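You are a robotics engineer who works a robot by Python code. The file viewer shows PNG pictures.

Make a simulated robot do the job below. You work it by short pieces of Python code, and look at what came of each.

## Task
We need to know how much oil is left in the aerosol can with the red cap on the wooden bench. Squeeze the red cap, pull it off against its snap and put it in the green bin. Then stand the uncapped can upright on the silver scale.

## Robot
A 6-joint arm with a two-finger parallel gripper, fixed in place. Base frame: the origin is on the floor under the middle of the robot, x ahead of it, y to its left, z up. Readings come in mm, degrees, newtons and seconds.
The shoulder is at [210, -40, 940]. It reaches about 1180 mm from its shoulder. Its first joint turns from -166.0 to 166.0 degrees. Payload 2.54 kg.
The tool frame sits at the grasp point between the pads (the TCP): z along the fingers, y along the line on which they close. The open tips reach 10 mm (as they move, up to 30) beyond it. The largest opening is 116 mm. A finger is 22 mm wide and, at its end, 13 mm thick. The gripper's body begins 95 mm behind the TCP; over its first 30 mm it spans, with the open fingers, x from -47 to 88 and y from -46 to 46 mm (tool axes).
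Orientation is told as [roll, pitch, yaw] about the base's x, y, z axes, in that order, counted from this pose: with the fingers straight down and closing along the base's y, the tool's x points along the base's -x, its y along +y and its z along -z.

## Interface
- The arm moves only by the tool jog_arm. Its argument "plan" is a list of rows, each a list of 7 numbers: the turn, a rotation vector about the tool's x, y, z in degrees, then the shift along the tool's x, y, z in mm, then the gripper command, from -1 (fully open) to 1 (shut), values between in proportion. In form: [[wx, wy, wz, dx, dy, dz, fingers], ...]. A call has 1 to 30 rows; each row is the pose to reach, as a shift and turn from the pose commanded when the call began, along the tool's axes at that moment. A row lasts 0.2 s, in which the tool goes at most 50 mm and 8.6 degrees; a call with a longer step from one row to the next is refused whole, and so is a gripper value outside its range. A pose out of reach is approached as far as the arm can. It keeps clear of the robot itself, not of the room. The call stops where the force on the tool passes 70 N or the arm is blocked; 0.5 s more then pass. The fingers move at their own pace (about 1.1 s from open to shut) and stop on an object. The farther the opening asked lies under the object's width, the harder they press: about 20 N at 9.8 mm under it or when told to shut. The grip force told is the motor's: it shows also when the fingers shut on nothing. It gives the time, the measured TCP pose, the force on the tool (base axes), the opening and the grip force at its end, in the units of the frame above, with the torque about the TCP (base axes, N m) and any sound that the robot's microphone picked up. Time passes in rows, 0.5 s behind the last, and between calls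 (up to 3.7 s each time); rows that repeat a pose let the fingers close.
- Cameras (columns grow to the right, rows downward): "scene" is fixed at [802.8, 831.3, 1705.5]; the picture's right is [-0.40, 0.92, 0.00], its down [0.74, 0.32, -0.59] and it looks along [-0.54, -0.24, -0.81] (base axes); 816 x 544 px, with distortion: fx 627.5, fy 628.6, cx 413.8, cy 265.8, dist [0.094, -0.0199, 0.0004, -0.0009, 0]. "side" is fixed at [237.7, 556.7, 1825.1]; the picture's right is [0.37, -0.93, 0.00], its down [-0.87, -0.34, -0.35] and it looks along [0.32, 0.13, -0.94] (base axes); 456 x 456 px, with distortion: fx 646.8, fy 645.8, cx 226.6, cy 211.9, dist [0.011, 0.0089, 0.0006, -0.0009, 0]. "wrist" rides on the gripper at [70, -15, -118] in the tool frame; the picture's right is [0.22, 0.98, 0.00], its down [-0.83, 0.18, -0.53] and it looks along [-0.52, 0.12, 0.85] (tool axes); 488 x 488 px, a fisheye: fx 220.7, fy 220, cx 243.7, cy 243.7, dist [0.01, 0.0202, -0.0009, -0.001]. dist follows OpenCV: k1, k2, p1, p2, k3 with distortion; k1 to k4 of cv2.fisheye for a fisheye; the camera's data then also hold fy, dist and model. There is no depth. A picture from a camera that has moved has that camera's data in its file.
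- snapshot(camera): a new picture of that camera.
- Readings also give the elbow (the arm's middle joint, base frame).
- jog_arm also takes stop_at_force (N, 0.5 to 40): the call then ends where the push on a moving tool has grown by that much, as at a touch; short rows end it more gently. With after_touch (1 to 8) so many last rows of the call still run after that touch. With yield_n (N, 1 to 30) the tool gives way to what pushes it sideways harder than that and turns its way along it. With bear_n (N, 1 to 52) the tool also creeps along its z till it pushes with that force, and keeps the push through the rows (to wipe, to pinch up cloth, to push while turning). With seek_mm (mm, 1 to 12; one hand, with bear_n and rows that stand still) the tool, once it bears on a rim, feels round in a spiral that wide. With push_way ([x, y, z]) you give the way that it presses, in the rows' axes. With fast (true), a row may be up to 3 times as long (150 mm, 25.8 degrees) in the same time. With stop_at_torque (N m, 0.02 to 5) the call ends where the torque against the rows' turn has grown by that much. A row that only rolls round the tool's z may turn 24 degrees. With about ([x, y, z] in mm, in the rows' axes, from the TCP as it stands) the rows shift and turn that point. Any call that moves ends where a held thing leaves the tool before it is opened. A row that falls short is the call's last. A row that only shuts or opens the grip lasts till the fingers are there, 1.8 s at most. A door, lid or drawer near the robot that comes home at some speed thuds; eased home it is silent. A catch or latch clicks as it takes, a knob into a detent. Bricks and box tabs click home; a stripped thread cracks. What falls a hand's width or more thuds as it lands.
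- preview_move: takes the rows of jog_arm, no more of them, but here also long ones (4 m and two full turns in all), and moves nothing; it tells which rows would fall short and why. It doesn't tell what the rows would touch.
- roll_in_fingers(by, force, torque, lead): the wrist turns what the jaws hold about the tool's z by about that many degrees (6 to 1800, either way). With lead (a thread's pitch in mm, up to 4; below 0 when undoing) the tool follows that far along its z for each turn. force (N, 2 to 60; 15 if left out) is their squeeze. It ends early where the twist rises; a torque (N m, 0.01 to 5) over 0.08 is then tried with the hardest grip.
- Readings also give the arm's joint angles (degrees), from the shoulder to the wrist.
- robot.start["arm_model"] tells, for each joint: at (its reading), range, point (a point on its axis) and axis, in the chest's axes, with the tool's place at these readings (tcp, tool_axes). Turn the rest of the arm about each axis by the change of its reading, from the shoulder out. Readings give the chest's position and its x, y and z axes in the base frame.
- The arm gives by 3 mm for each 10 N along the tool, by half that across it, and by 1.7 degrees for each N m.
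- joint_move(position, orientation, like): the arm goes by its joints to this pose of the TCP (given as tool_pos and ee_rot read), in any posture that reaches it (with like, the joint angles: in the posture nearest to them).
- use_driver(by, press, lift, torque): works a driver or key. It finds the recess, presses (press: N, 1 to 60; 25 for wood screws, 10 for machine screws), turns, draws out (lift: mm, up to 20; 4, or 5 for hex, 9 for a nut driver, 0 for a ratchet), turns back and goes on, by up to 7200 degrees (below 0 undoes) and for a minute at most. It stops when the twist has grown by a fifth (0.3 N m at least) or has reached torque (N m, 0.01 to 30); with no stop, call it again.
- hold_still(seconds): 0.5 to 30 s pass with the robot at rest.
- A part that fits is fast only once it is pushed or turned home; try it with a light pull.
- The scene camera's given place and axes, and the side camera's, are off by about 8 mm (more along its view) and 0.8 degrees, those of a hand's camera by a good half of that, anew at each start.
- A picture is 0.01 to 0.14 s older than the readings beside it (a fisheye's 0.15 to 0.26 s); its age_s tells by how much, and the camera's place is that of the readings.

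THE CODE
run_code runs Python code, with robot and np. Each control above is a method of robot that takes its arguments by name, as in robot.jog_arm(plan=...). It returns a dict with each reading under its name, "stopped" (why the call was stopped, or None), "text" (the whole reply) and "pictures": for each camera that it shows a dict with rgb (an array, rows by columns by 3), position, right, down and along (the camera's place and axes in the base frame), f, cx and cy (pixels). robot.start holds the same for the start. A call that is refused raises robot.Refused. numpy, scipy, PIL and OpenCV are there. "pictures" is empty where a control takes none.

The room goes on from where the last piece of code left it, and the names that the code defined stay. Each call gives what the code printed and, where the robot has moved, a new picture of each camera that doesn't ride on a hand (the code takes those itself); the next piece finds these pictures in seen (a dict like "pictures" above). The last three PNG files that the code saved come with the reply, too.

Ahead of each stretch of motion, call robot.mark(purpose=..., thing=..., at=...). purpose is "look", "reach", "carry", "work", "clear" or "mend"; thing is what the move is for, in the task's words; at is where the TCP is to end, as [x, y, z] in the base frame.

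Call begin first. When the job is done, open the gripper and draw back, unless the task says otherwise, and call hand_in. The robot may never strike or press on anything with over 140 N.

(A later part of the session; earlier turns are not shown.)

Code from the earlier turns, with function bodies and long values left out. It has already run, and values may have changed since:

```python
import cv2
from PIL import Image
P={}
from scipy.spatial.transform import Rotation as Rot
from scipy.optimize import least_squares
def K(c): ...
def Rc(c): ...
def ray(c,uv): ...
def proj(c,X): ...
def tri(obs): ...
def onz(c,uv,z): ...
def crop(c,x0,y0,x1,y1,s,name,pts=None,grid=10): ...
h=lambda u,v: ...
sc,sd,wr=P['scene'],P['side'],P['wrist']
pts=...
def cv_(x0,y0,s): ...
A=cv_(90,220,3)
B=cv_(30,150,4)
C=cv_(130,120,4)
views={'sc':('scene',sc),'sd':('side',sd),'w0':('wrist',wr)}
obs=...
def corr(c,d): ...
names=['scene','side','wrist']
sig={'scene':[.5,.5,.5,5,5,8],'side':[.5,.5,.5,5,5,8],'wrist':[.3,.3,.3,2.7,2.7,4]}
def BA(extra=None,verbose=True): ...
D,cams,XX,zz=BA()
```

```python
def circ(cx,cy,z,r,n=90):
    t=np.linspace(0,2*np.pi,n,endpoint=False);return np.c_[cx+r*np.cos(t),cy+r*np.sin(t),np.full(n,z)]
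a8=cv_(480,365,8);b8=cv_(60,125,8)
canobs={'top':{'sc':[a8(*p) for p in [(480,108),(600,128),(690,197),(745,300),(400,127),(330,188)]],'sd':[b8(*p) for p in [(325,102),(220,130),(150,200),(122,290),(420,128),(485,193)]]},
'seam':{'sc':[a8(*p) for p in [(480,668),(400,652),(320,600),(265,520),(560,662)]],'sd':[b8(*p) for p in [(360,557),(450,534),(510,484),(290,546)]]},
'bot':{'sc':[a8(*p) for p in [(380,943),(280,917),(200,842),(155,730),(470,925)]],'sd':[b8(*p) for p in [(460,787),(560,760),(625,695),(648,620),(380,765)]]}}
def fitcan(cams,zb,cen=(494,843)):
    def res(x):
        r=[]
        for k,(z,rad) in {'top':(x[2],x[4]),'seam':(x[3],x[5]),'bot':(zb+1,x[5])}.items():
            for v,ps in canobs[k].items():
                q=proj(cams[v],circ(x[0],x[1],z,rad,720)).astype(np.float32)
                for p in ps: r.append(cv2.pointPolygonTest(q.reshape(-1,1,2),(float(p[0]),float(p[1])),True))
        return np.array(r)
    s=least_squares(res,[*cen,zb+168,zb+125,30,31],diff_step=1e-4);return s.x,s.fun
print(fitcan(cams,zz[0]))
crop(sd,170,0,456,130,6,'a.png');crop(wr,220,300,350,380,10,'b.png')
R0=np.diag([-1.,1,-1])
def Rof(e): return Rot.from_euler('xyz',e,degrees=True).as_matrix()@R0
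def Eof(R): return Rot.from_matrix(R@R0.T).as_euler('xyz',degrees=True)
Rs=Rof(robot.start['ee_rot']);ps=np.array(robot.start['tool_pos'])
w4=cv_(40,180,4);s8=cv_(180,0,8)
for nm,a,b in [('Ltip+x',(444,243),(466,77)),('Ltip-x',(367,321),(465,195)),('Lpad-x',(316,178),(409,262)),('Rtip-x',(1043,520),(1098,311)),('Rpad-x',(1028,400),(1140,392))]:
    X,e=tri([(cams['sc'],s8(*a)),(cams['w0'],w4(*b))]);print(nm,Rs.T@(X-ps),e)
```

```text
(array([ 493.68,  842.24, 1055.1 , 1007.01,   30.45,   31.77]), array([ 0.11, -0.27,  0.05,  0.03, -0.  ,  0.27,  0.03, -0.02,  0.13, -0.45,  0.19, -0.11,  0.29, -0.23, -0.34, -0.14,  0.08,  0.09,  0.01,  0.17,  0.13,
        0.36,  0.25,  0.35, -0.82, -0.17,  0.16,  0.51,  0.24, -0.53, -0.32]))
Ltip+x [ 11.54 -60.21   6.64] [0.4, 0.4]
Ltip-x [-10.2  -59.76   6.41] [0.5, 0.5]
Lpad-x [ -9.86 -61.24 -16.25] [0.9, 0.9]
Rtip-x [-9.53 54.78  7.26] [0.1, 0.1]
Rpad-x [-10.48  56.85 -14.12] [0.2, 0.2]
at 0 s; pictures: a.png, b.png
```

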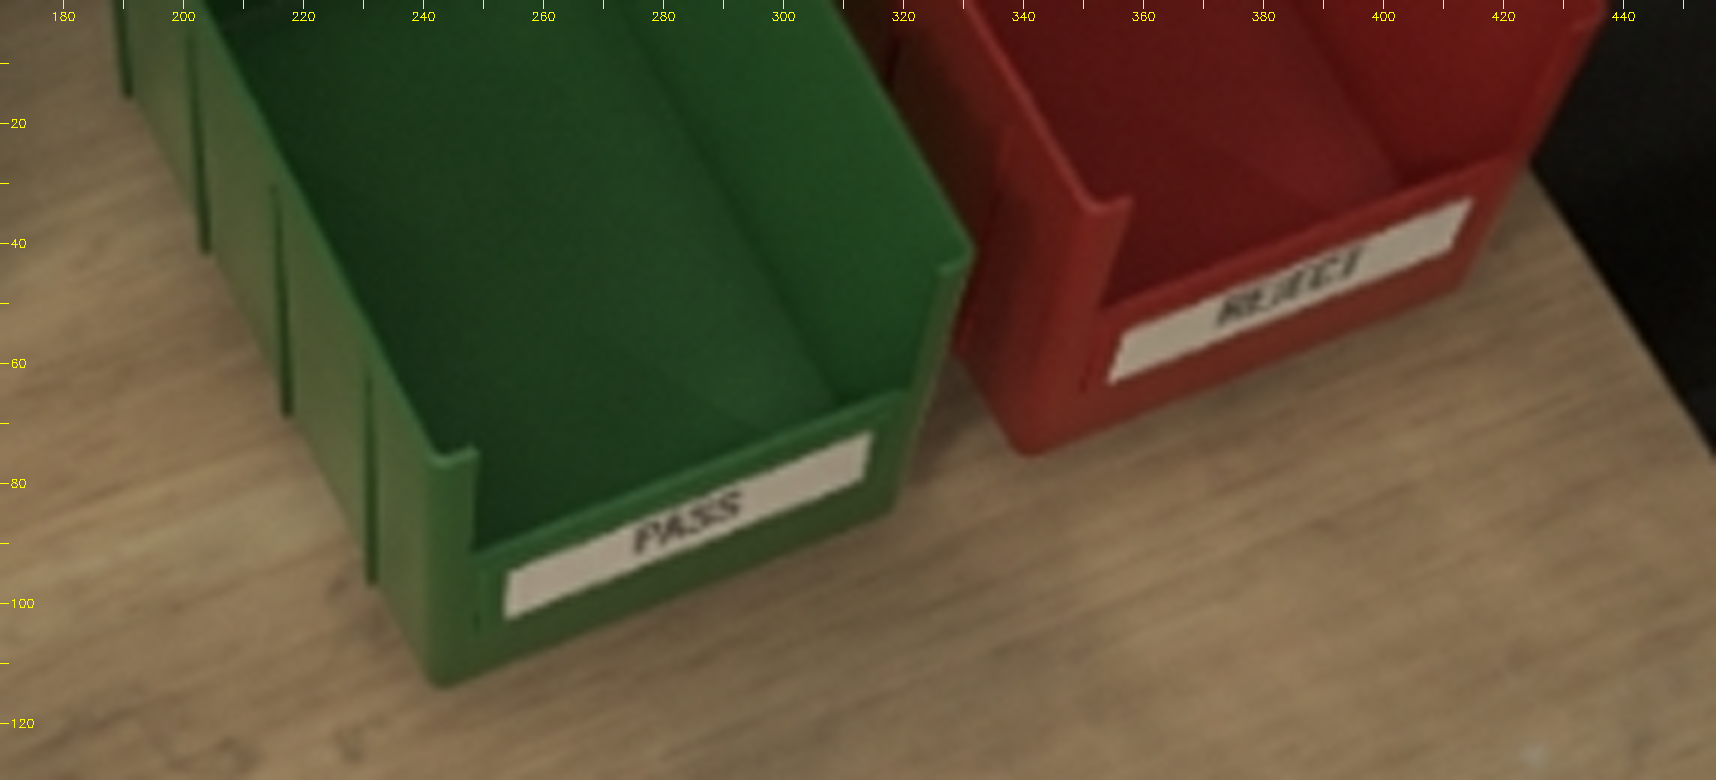

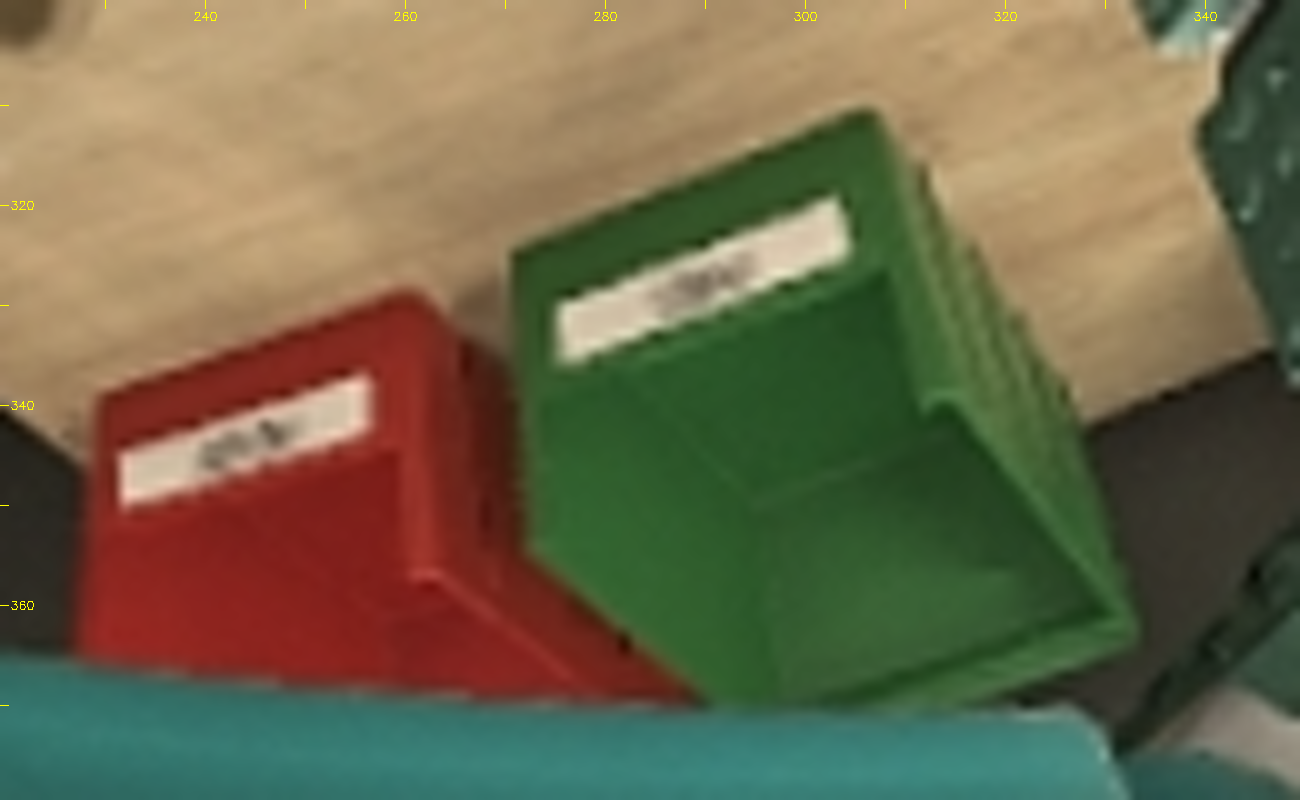

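```python
a6=cv_(170,0,6);b10=cv_(220,300,10)
for nm,a,b in [('topL',(436,462),(948,392)),('topR',(972,252),(524,548)),('lipL',(476,556),(886,265)),('lipR',(906,392),(540,392)),('labBL',(504,620),(836,195)),('labTR',(873,430),(560,367))]:
    print(nm,tri([(cams['sd'],a6(*a)),(cams['w0'],b10(*b))]))
print('backL',onz(cams['w0'],b10(1140,638),1006),onz(cams['sd'],a6(195,0),1006),onz(cams['sd'],a6(832,0),1006))
print('floor back',onz(cams['w0'],b10(755,503),886),onz(cams['sd'],a6(250,38),886))
for p in [(365,417),(562,336),(690,586),(481,679)]: print('scale',onz(cams['sd'],h(*p),zz[1]))
print('bottles',onz(cams['sd'],h(250,178),zz[0]),onz(cams['sd'],h(70,240),zz[0]))
def Rtool(az,pitch,flip=False):
    # fingers point to azimuth az, pitch below level
    a,p=np.radians([az,pitch]);z=np.array([np.cos(a)*np.cos(p),np.sin(a)*np.cos(p),-np.sin(p)])
    y=np.array([-np.sin(a),np.cos(a),0])*(-1 if flip else 1);return np.c_[np.cross(y,z),y,z]
def row(p0,R0_,p,R,g): return [*np.degrees(Rot.from_matrix(R0_.T@R).as_rotvec()),*(R0_.T@(np.array(p)-p0)),g]
for flip in (False,True):
  for nm,p,az,pi in [('cap',[494,842,1025],70,90),('cap',[494,842,1025],70,75),('cap',[494,842,1025],70,60),('cap',[494,842,1025],70,30),('bin',[825,735,925],45,60),('bin',[825,735,925],45,70),('bin',[825,735,1050],45,55),('can',[494,842,960],70,25),('scale',[510,620,980],65,25)]:
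    try: print(flip,nm,az,pi,robot.preview_move(plan=[row(ps,Rs,p,Rtool(az,pi,flip),-1)])['text'])
    except Exception as e: print(e)
```

```text
topL (array([ 707.96,  721.79, 1001.64]), [0.9, 0.9])
topR (array([ 810.95,  618.56, 1003.88]), [1.0, 1.0])
lipL (array([715.81, 714.12, 947.75]), [0.6, 0.6])
lipR (array([804.32, 626.18, 945.73]), [0.3, 0.3])
labBL (array([718.98, 705.17, 915.99]), [0.6, 0.6])
labTR (array([792.97, 630.39, 942.13]), [0.9, 0.9])
backL [ 862.9   879.49 1006.  ] [ 808.42  826.78 1006.  ] [ 867.19  676.01 1006.  ]
floor back [963.92 779.85 886.  ] [886.53 846.48 886.  ]
scale [516.95 745.16 901.61]
scale [634.75 628.39 901.61]
scale [482.38 474.72 901.61]
scale [364.42 591.92 901.61]
bottles [683.05 919.72 883.24] [ 576.98 1032.38  883.24]
False cap 70 90 would fall short: row 1 (row 1: the arm is stretched; short by 74.0 mm and 9.0 degrees; no clear posture reaches the last pose from here; it does with the tool turned by [28.0, -10.0, 0.0] degrees about the base axes)
False cap 70 75 every row is in reach
False cap 70 60 every row is in reach
False cap 70 30 every row is in reach
False bin 45 60 every row is in reach
False bin 45 70 every row is in reach
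False bin 45 55 every row is in reach
False can 70 25 every row is in reach
False scale 65 25 every row is in reach
True cap 70 90 would fall short: row 1 (row 1: the arm is stretched; short by 74.0 mm and 15.0 degrees; no clear posture reaches the last pose from here)
True cap 70 75 would fall short: row 1 (row 1: joint 6 at its end (1 is at the shoulder); short by 41.0 mm and 9.0 degrees; no clear posture reaches the last pose from here; it does with the tool turned by [27.0, 12.0, 5.0] degrees about the base axes)
True cap 70 60 would fall short: row 1 (row 1: joint 6 at its end (1 is at the shoulder); short by 39.0 mm and 9.0 degrees; no clear posture reaches the last pose from here; it does with the tool turned by [4.0, 12.0, 8.0] degrees about the base axes)
True cap 70 30 would fall short: row 1 (row 1: joint 6 at its end (1 is at the shoulder); short by 23.0 mm and 6.0 degrees; another posture of the arm reaches the last pose)
True bin 45 60 would fall short: row 1 (row 1: joint 6 at its end (1 is at the shoulder); short by 76.0 mm and 16.0 degrees; another posture of the arm reaches the last pose)
True bin 45 70 would fall short: row 1 (row 1: joint 6 at its end (1 is at the shoulder); short by 78.0 mm and 15.0 degrees; another posture of the arm reaches the last pose)
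True bin 45 55 would fall short: row 1 (row 1: joint 6 at its end (1 is at the shoulder); short by 70.0 mm and 15.0 degrees; another posture of the arm reaches the last pose)
True can 70 25 would fall short: row 1 (row 1: joint 6 at its end (1 is at the shoulder); short by 27.0 mm and 6.0 degrees; another posture of the arm reaches the last pose)
True scale 65 25 would fall short: row 1 (row 1: joint 6 at its end (1 is at the shoulder); short by 9.0 mm and 4.0 degrees; no clear posture reaches the last pose from here; it does with the tool turned by [3.0, 6.0, 14.0] degrees about the base axes)
at 0 s; pictures: scene, side
```

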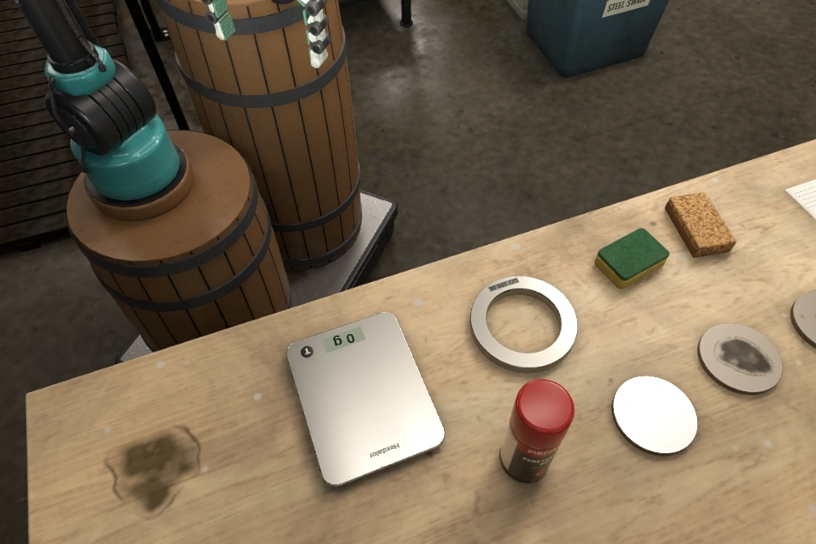

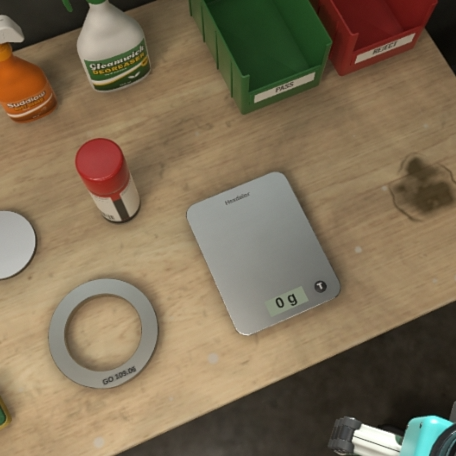

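```python
def toolplane(c,uv,p,R,ax,val):
    o=R.T@(c['position']-p);d=R.T@ray(c,uv);return o+d*(val-o[ax])/d[ax]
for p in [(108,335),(229,213),(321,128),(362,745),(1411,549),(1326,409),(1259,311),(1228,820)]: print(toolplane(cams['w0'],w4(*p),ps,Rs,0,13))
from scipy.spatial.transform import Slerp
cmd={'p':ps.copy(),'R':Rs.copy(),'g':-1.}
def G(w): return float(np.clip(1-2*w/116,-1,1))
def bez(ctrl,n=400):
    from math import comb
    c=np.array(ctrl,float);m=len(c)-1;t=np.linspace(0,1,n)[:,None]
    return sum(comb(m,i)*t**i*(1-t)**(m-i)*c[i] for i in range(m+1))
def poses(curve,R1,g1,n,rot=(0,1),gr=(0,1)):
    s=np.r_[0,np.cumsum(np.linalg.norm(np.diff(curve,axis=0),axis=1))];s/=s[-1]
    sl=Slerp([0,1],Rot.from_matrix([cmd['R'],R1]));out=[]
    for i in range(1,n+1):
        u=(1-np.cos(np.pi*i/n))/2;f=lambda r:float(np.clip((u-r[0])/(r[1]-r[0]),0,1))
        out.append((np.array([np.interp(u,s,curve[:,k]) for k in range(3)]),sl(f(rot)).as_matrix(),cmd['g']+(g1-cmd['g'])*f(gr)))
    return out
def rows(ps_): return [[float(x) for x in row(cmd['p'],cmd['R'],*q)] for q in ps_]
def go(ps_,check=True,**kw):
    global last
    pl=rows(ps_)
    if check:
        t=robot.preview_move(plan=pl)['text']
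        if 'every row' not in t: print(t);return None
    last=robot.jog_arm(plan=pl,**kw);print(last['text'])
    if last['stopped']: cmd.update(p=np.array(last['tool_pos']),R=Rof(last['ee_rot']))
    else: cmd.update(p=np.array(ps_[-1][0]),R=ps_[-1][1],g=ps_[-1][2])
    return last
Rg=Rtool(60,60)
grasp=np.array([493.7,842.3,1033])-10*Rg[:,2]
pre=grasp-85*Rg[:,2];print(grasp,pre)
robot.mark(purpose='reach',thing='red cap',at=grasp.tolist())
r=go(poses(bez([ps,pre-110*Rg[:,2],pre]),Rg,G(100),18,rot=(0,.95)))
w1=robot.snapshot(camera='wrist')['pictures']['wrist'];crop(w1,0,0,488,488,3,'a.png',grid=20)
```

```text
[ 13.   -71.9  -67.43]
[ 13.   -71.67 -43.82]
[ 13.   -71.52 -20.38]
[ 13.   -31.92 -97.57]
[ 13.    66.37 -67.54]
[ 13.    65.94 -43.03]
[ 13.    64.97 -20.89]
[ 13.    28.91 -97.3 ]
[ 491.2   837.97 1041.66] [ 469.95  801.16 1115.27]
time_s: 4.8
tool_pos: [468.0, 799.7, 1115.9]
ee_rot: [0.3, -29.8, 59.6]
contact_force: [-0.2, 0.5, -0.9]
torque: [-0.02, -0.01, 0.03]
width: 99.6
gripper_force: 0.1
joint angles: [-75.0, 36.5, 0.0, 85.3, -8.3, 61.1, 17.4]
elbow: [277.0, 215.1, 1298.0]
joints allow a turn about the tool's z of: [150.0, -190.0]
chest position: [211.5, 1.4, 939.0]
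chest axes: [[1.0, 0.0, -0.0006], [0.0, 1.0, -0.0019], [0.0006, 0.0019, 1.0]]
at 5 s; pictures: scene, side, a.png
```

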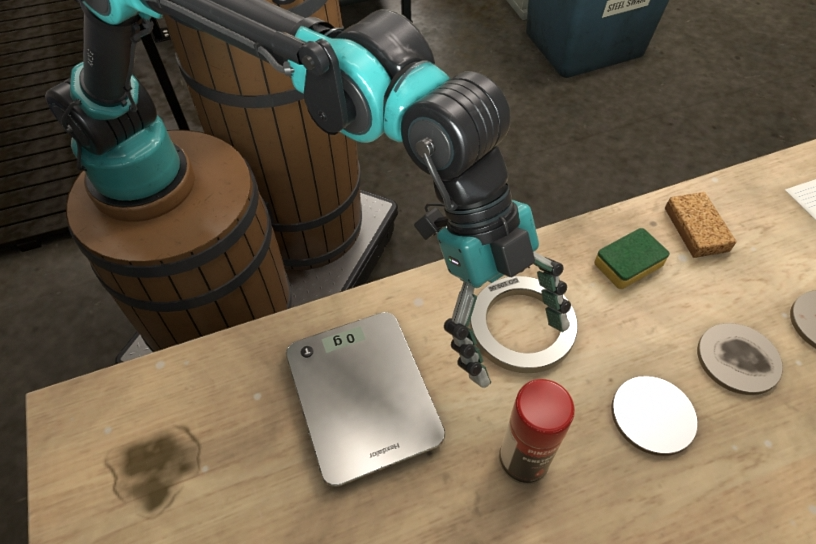

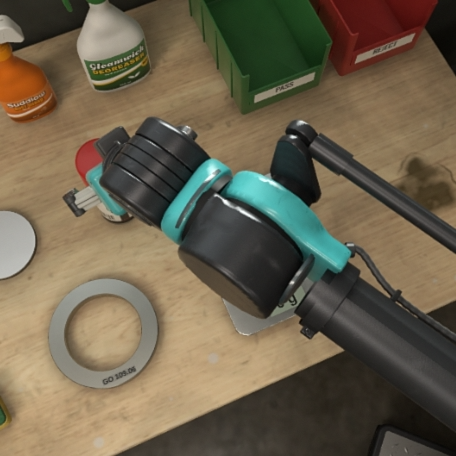

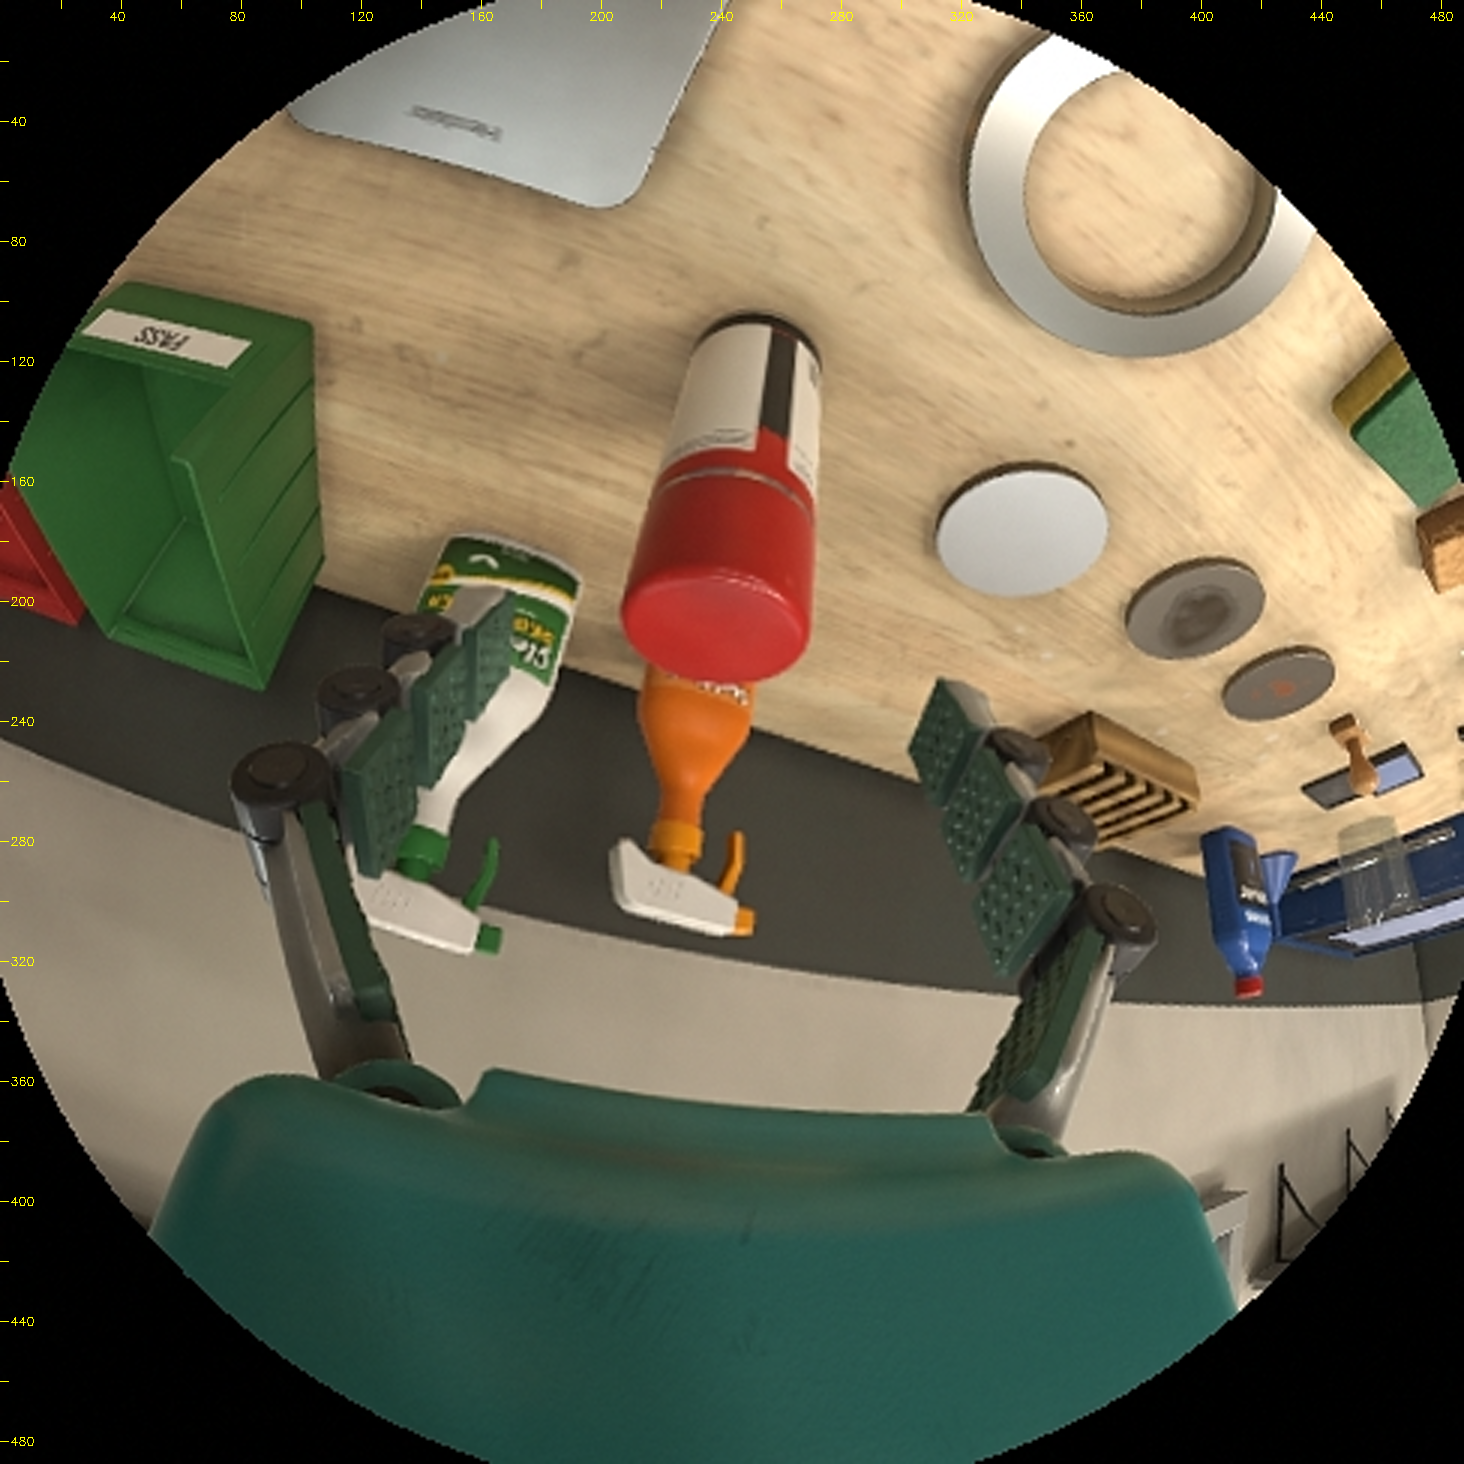

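```python
p1=np.array(last['tool_pos']);R1=Rof(last['ee_rot']);sc1=seen['scene']
c1=corr(w1,D['wrist']);cn,_=fitcan(cams,zz[0])
ov=np.r_[circ(cn[0],cn[1],cn[2],cn[4]),circ(cn[0],cn[1],cn[3],cn[5]),circ(cn[0],cn[1],zz[0]+1,cn[5])]
crop(w1,140,90,350,290,7,'a.png',pts=proj(c1,ov))
crop(sc1,400,170,610,410,6,'b.png')
crop(w1,0,20,230,240,6,'c.png',pts=proj(c1,np.array(list(XX.values()))))
```

```text
at 5 s; pictures: a.png, b.png, c.png
```

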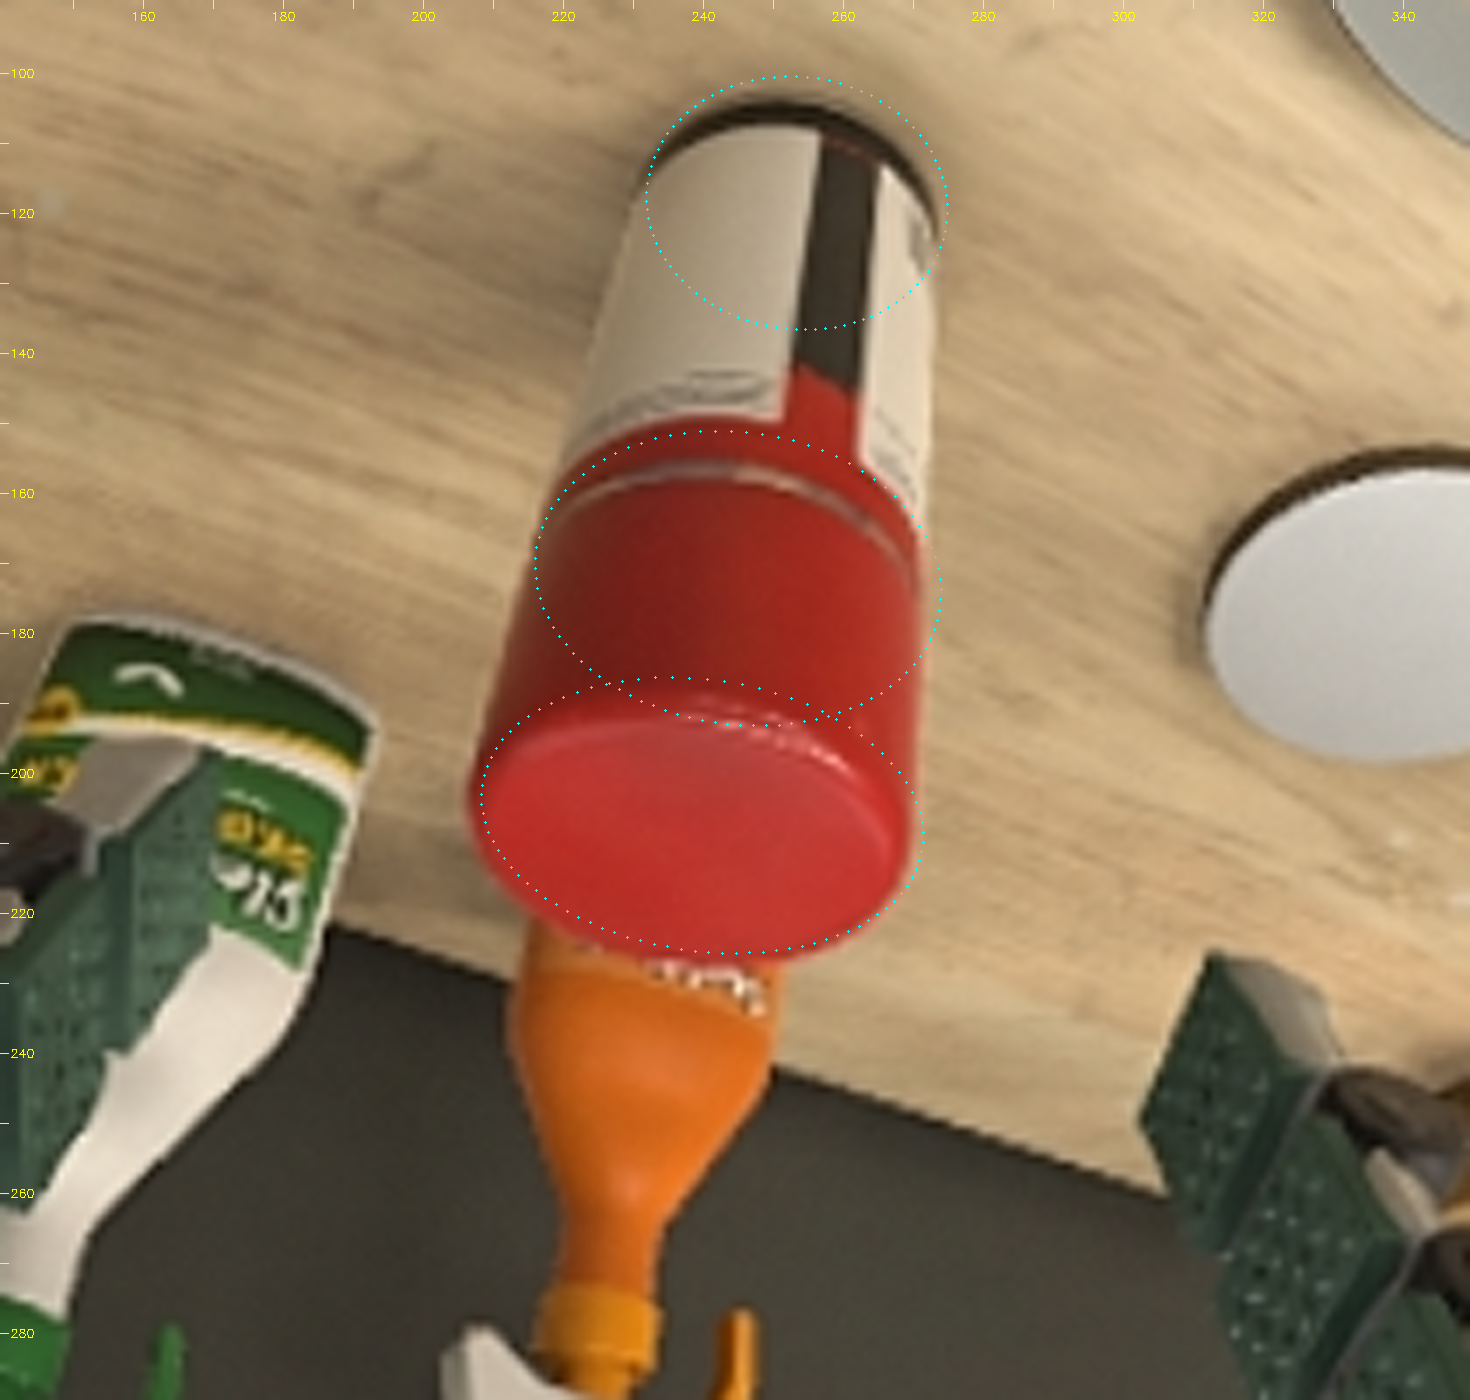

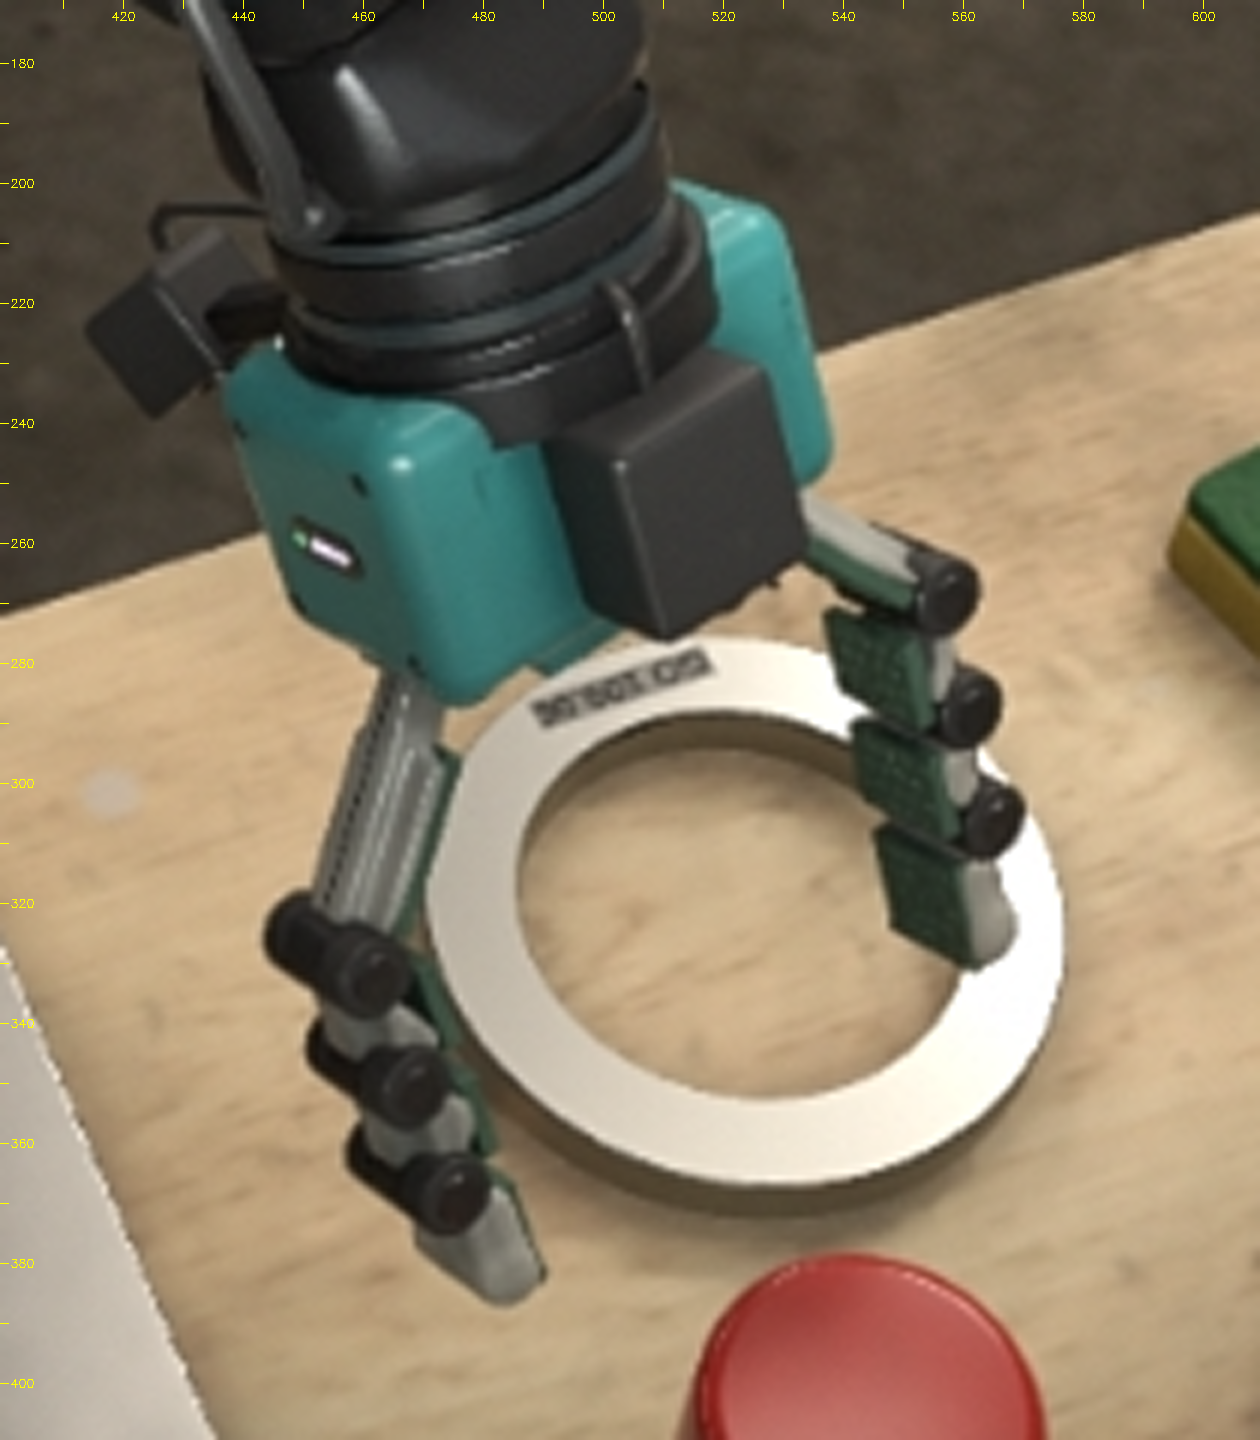

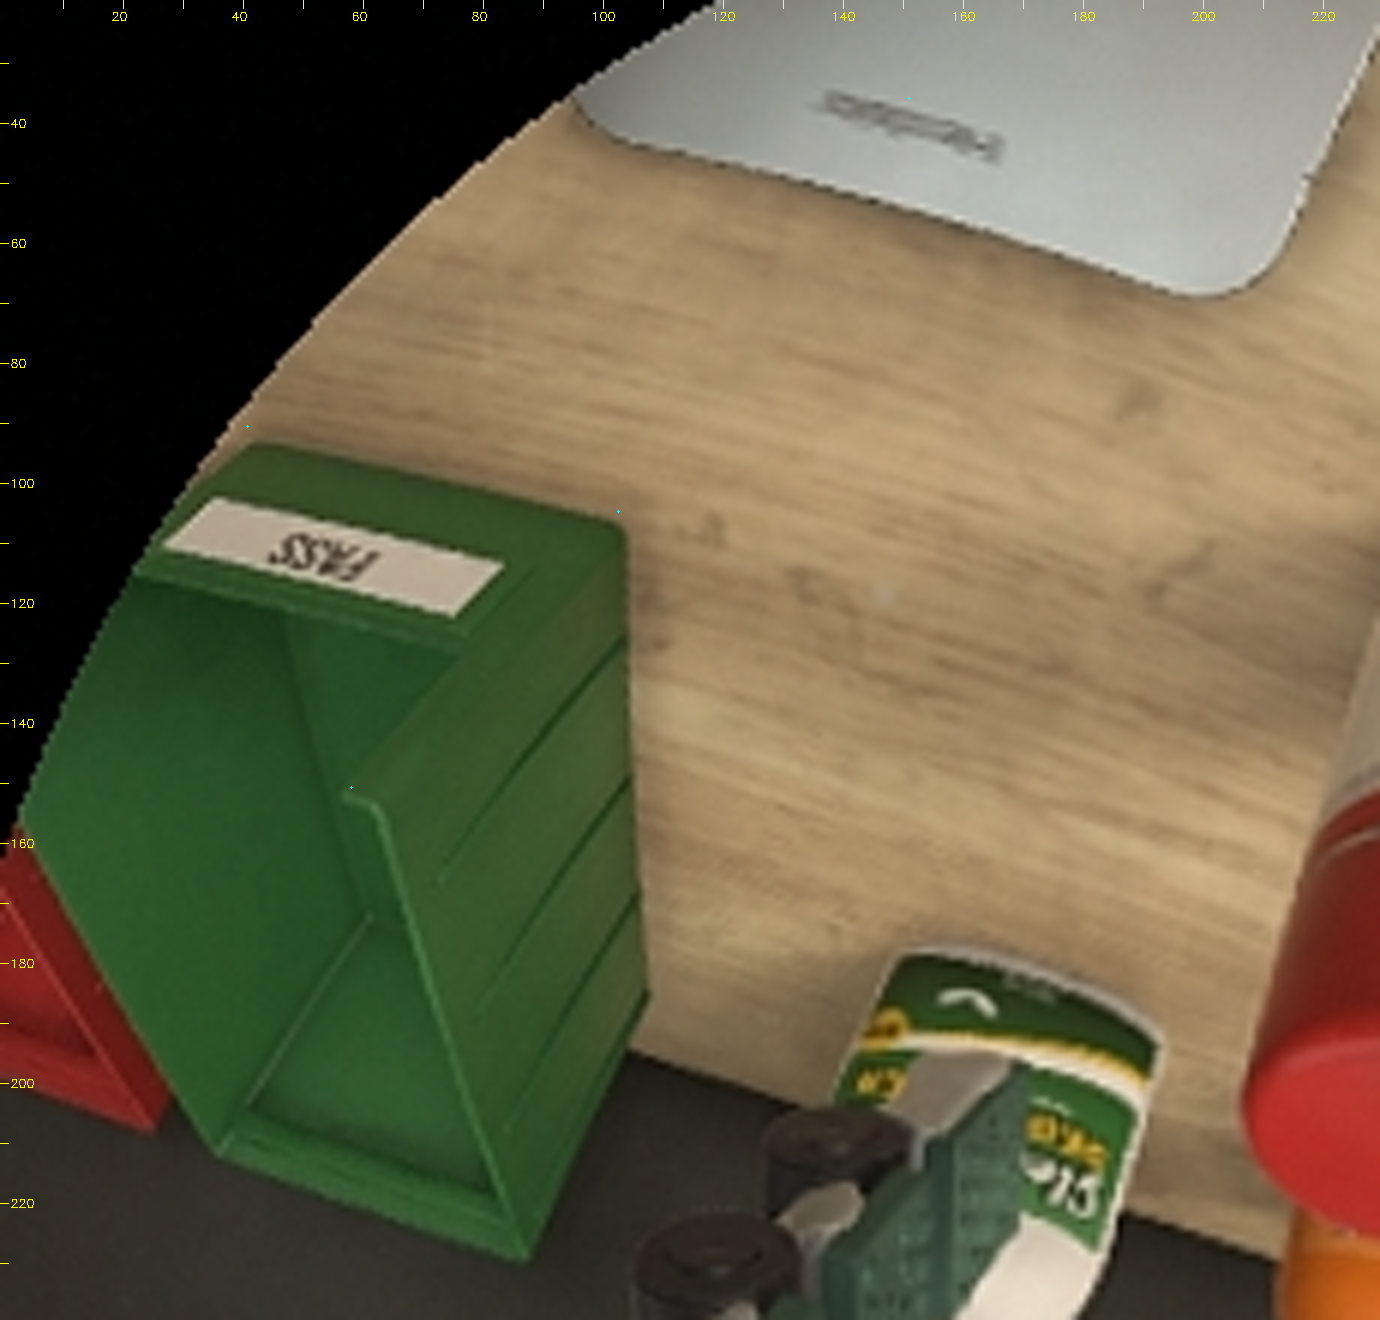

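```python
views['w1']=('wrist',w1)
E=cv_(0,20,6);F=cv_(140,90,7);H=cv_(400,170,6);W3=cv_(0,0,3)
obs['logo'][1]['w1']=E(910,126)
obs['disc'][1]['w1']=W3(1022,535)
obs['labBL']=(None,{'sd':a6(504,620),'w0':b10(836,195),'w1':E(504,564)})
obs['labTR']=(None,{'sd':a6(873,430),'w0':b10(560,367),'w1':E(160,546)})
obs['labTL']=(None,{'sd':a6(507,571),'w0':b10(852,247),'w1':E(455,618)})
obs['labBR']=(None,{'sd':a6(863,478),'w0':b10(555,305),'w1':E(215,497)})
obs['binnotch']=(None,{'sd':a6(476,450),'w0':b10(922,404),'w1':E(343,796)})
obs['backL']=(None,{'w0':b10(1140,638),'w1':E(527,1261)})
obs['lab1']=(None,{'sd':b8(478,550),'w1':F(781,422)})
obs['lab2']=(None,{'sd':b8(405,578),'w1':F(859,457)})
obs['cap'][1]['w1']=F(690,840)
for k in ['binFL','binFR']: obs.pop(k)
def extra(cams):
    r=[]
    # finger tip corners: known x,y in the tool frame
    for (pp,RR,v,wd,lst) in [(ps,Rs,'w0',116,[((11,-1),s8(444,243),w4(466,77)),((-11,-1),s8(367,321),w4(465,195)),((-11,1),s8(1043,520),w4(1098,311))]),
                             (p1,R1,'w1',99.6,[((-11,-1),H(547,1275),F(212,925)),((-11,1),H(972,970),F(1138,1120)),((11,1),H(890,925),F(1210,953))])]:
        for (x,sy),a,b in lst:
            X,_=tri([(cams['sc'],a),(cams[v],b)]);t=RR.T@(X-pp)
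            r+=[(t[0]-x)/1.2,(t[1]-sy*wd/2)/1.,*((proj(cams['sc'],X)[0]-a)/.5)]
    return np.array(r)
D,cams,XX,zz=BA(extra);print(extra(cams).reshape(-1,4))
canobs['top']['w1']=[F(*p) for p in [(740,967),(600,942),(500,880),(860,932),(903,880)]]
canobs['seam']['w1']=[F(*p) for p in [(710,470),(600,490),(800,486),(880,533)]]
canobs['bot']['w1']=[F(*p) for p in [(780,101),(690,125),(870,127),(925,190)]]
cn,e=fitcan(cams,zz[0]);print(cn,e)
for a,b in [(H(547,1275),F(212,925)),(H(972,970),F(1138,1120)),(H(890,925),F(1210,953))]: print(R1.T@(tri([(cams['sc'],a),(cams['w1'],b)])[0]-p1))
for a,b in [(s8(444,243),w4(466,77)),(s8(367,321),w4(465,195)),(s8(1043,520),w4(1098,311))]: print(Rs.T@(tri([(cams['sc'],a),(cams['w0'],b)])[0]-ps))
for p in [(108,335),(229,213),(321,128),(362,745),(1411,549),(1326,409),(1259,311),(1228,820)]: print(toolplane(cams['w0'],w4(*p),ps,Rs,0,13))
```

```text
scene [-0.43 -0.31  0.19 -0.88  5.85 -6.88]
side [-0.4  -0.32  0.14 -4.31  6.45 -8.28]
wrist [-0.03  0.04 -0.24  1.61  2.22 -1.08]
bench,scale [880.2 898.8] [4.2 4. ]
T [481.1 515.5 898.9] [1.3 1.1 4. ] {'sc': [-0.0, 0.1], 'sd': [0.0, 0.0], 'w0': [-0.0, -0.2]}
zero [436.9 563.1 898.8] [1.1 1.2 4. ] {'sc': [-0.1, -0.1], 'sd': [-0.0, -0.2], 'w0': [0.1, -0.2]}
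logo [566.2 679.9 898.8] [1.4 1.4 3.9] {'sc': [0.2, -0.1], 'sd': [-0.2, -0.1], 'w0': [-0.2, -0.1], 'w1': [-0.2, -0.2]}
s1 [329.7 625.1 880.2] [0.9 1.3 4.2] {'sc': [-0.3, 0.2], 'sd': [-0.1, 0.1], 'w0': [0.2, -0.2]}
s2 [561.9 479.4 880.2] [1.5 1.1 4.2] {'sc': [0.0, 0.2], 'sd': [0.0, 0.1], 'w0': [-0.0, -0.1]}
s3 [165.8 729.9 880.1] [0.9 1.7 4.2] {'sc': [-0.2, -0.1], 'sd': [-0.1, -0.1], 'w0': [0.1, -0.1]}
s4 [673.4 471.  880.2] [1.9 1.3 4.2] {'sc': [0.0, 0.1], 'sd': [0.2, 0.1], 'w0': [0.3, -0.1]}
s5 [574.2 325.5 880.2] [1.7 1.4 4.2] {'sc': [0.1, 0.0], 'w0': [-0.2, 0.0]}
s6 [557.5 357.8 880.1] [1.6 1.2 4.2] {'sc': [-0.1, -0.1], 'sd': [-0.0, -0.1], 'w0': [0.2, -0.1]}
s7 [255.3 659.7 880.2] [0.9 1.5 4.2] {'sc': [0.1, 0.1], 'sd': [0.1, 0.1]}
s8 [ 29.3 924.  880.1] [1.6 2.6 4.2] {'sc': [0.1, -0.2], 'w0': [-0.4, 0.2]}
corner [679.9 186.8 880. ] [2.1 1.9 4.2] {'sc': [-0.1, -0.2], 'w0': [0.2, 0.6]}
ring [304.  786.3 892. ] [0.8 1.8 4.1] {'sc': [-0.0, -0.0], 'sd': [-0.1, 0.0], 'w0': [-0.2, 0.1]}
disc [368.3 992.  884.5] [1.  2.7 3.9] {'sc': [0.0, 0.0], 'w0': [-0.2, 0.0], 'w1': [0.1, 0.0]}
cap [ 496.3  849.7 1052.5] [1.  1.7 2.9] {'sc': [0.1, 0.1], 'sd': [0.1, 0.4], 'w1': [-0.2, 0.2]}
binnotch [ 716.3  719.8 1004.2] [2.4 1.6 3.6] {'sd': [-0.1, -0.1], 'w0': [0.1, 0.1], 'w1': [-0.0, -0.2]}
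labBL [722.  711.  916.6] [2.8 1.7 4.4] {'sd': [0.2, -0.0], 'w0': [0.2, 0.1], 'w1': [0.1, -0.0]}
labTR [798.3 636.5 939.8] [2.9 1.6 4.1] {'sd': [0.1, -0.1], 'w0': [0.2, -0.4], 'w1': [-0.1, 0.0]}
labTL [723.4 711.9 939.5] [2.7 1.7 4.1] {'sd': [-0.0, -0.0], 'w0': [-0.0, 0.5], 'w1': [0.1, -0.2]}
labBR [798.8 636.4 914.9] [3.  1.6 4.3] {'sd': [0.0, 0.0], 'w0': [-0.1, 0.1], 'w1': [0.0, 0.0]}
backL [ 870.9  889.6 1004.2] [9.6 5.3 5.4] {'w0': [-0.1, -0.1], 'w1': [-0.0, 0.1]}
lab1 [478.1 821.1 996.6] [1.3 2.3 4.2] {'sd': [0.0, -0.0], 'w1': [0.0, -0.0]}
lab2 [468.9 830.9 995.8] [1.2 2.3 4.1] {'sd': [-0.0, 0.0], 'w1': [-0.0, 0.0]}
[[-0.25 -0.52  0.01  0.  ]
 [-0.23 -0.01  0.18  0.08]
 [ 0.29 -0.19 -0.46  0.09]
 [ 1.02 -0.42 -0.43  0.14]
 [ 0.04  0.54  0.15 -0.18]
 [-0.37  0.54  0.13 -0.15]]
[ 496.44  849.5  1053.71 1006.92   30.85   32.08] [-0.06 -0.28  0.21  0.4  -0.27 -0.05  0.32  0.31  0.44 -0.23  0.4  -0.06 -0.3   0.29 -0.05 -0.38 -0.48 -0.05 -0.69 -0.87 -0.65 -0.07 -0.53 -0.69 -0.46 -0.34
  0.88  0.45  0.66  0.23  0.49  0.39  0.47 -0.74 -0.08  0.35  0.72  0.42 -0.42 -0.2   0.44  0.2   0.35  0.14]
[ -9.78 -50.22  18.9 ]
[-10.95  50.34  17.35]
[10.55 50.34 16.75]
[ 10.71 -58.52   7.18]
[-11.27 -58.01   6.89]
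[-10.65  57.81   7.57]
[ 13.   -69.99 -68.81]
[ 13.   -69.67 -45.34]
[ 13.   -69.43 -22.05]
[ 13.   -30.33 -98.88]
[ 13.    68.04 -69.05]
[ 13.    67.64 -44.56]
[ 13.    66.71 -22.45]
[ 13.    30.43 -98.73]
at 5 s; pictures: none, as the robot has not moved
```

```python
def sync(): cmd.update(p=np.array(last['tool_pos']),R=Rof(last['ee_rot']))
sync()
canxy=np.array([496.4,849.6])
grasp=np.array([*canxy,1031])-13*Rg[:,2];print(grasp)
robot.mark(purpose='reach',thing='red cap',at=grasp.tolist())
r=go(poses(bez([cmd['p'],grasp-40*Rg[:,2],grasp]),Rg,G(86),7))
w2=robot.snapshot(camera='wrist')['pictures']['wrist']
ov=np.r_[circ(cn[0],cn[1],cn[2],cn[4]),circ(cn[0],cn[1],cn[3],cn[5]),circ(cn[0],cn[1],zz[0]+1,cn[5])]
crop(w2,0,0,488,488,3,'a.png',grid=20,pts=proj(corr(w2,D['wrist']),ov))
```

```text
[ 493.15  843.97 1042.26]
time_s: 6.6
tool_pos: [494.7, 844.3, 1044.8]
ee_rot: [0.0, -29.9, 60.3]
contact_force: [0.4, -0.4, 0.1]
torque: [0.0, -0.03, -0.03]
width: 86.3
gripper_force: 0.1
joint angles: [-74.0, 44.6, 0.0, 89.8, -7.8, 60.9, 15.7]
elbow: [297.8, 259.2, 1258.3]
joints allow a turn about the tool's z of: [150.0, -180.0]
chest position: [211.5, 1.6, 939.0]
chest axes: [[1.0, 0.0, -0.0006], [0.0, 1.0, -0.0021], [0.0006, 0.0021, 1.0]]
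at 7 s; pictures: scene, side, a.png
```

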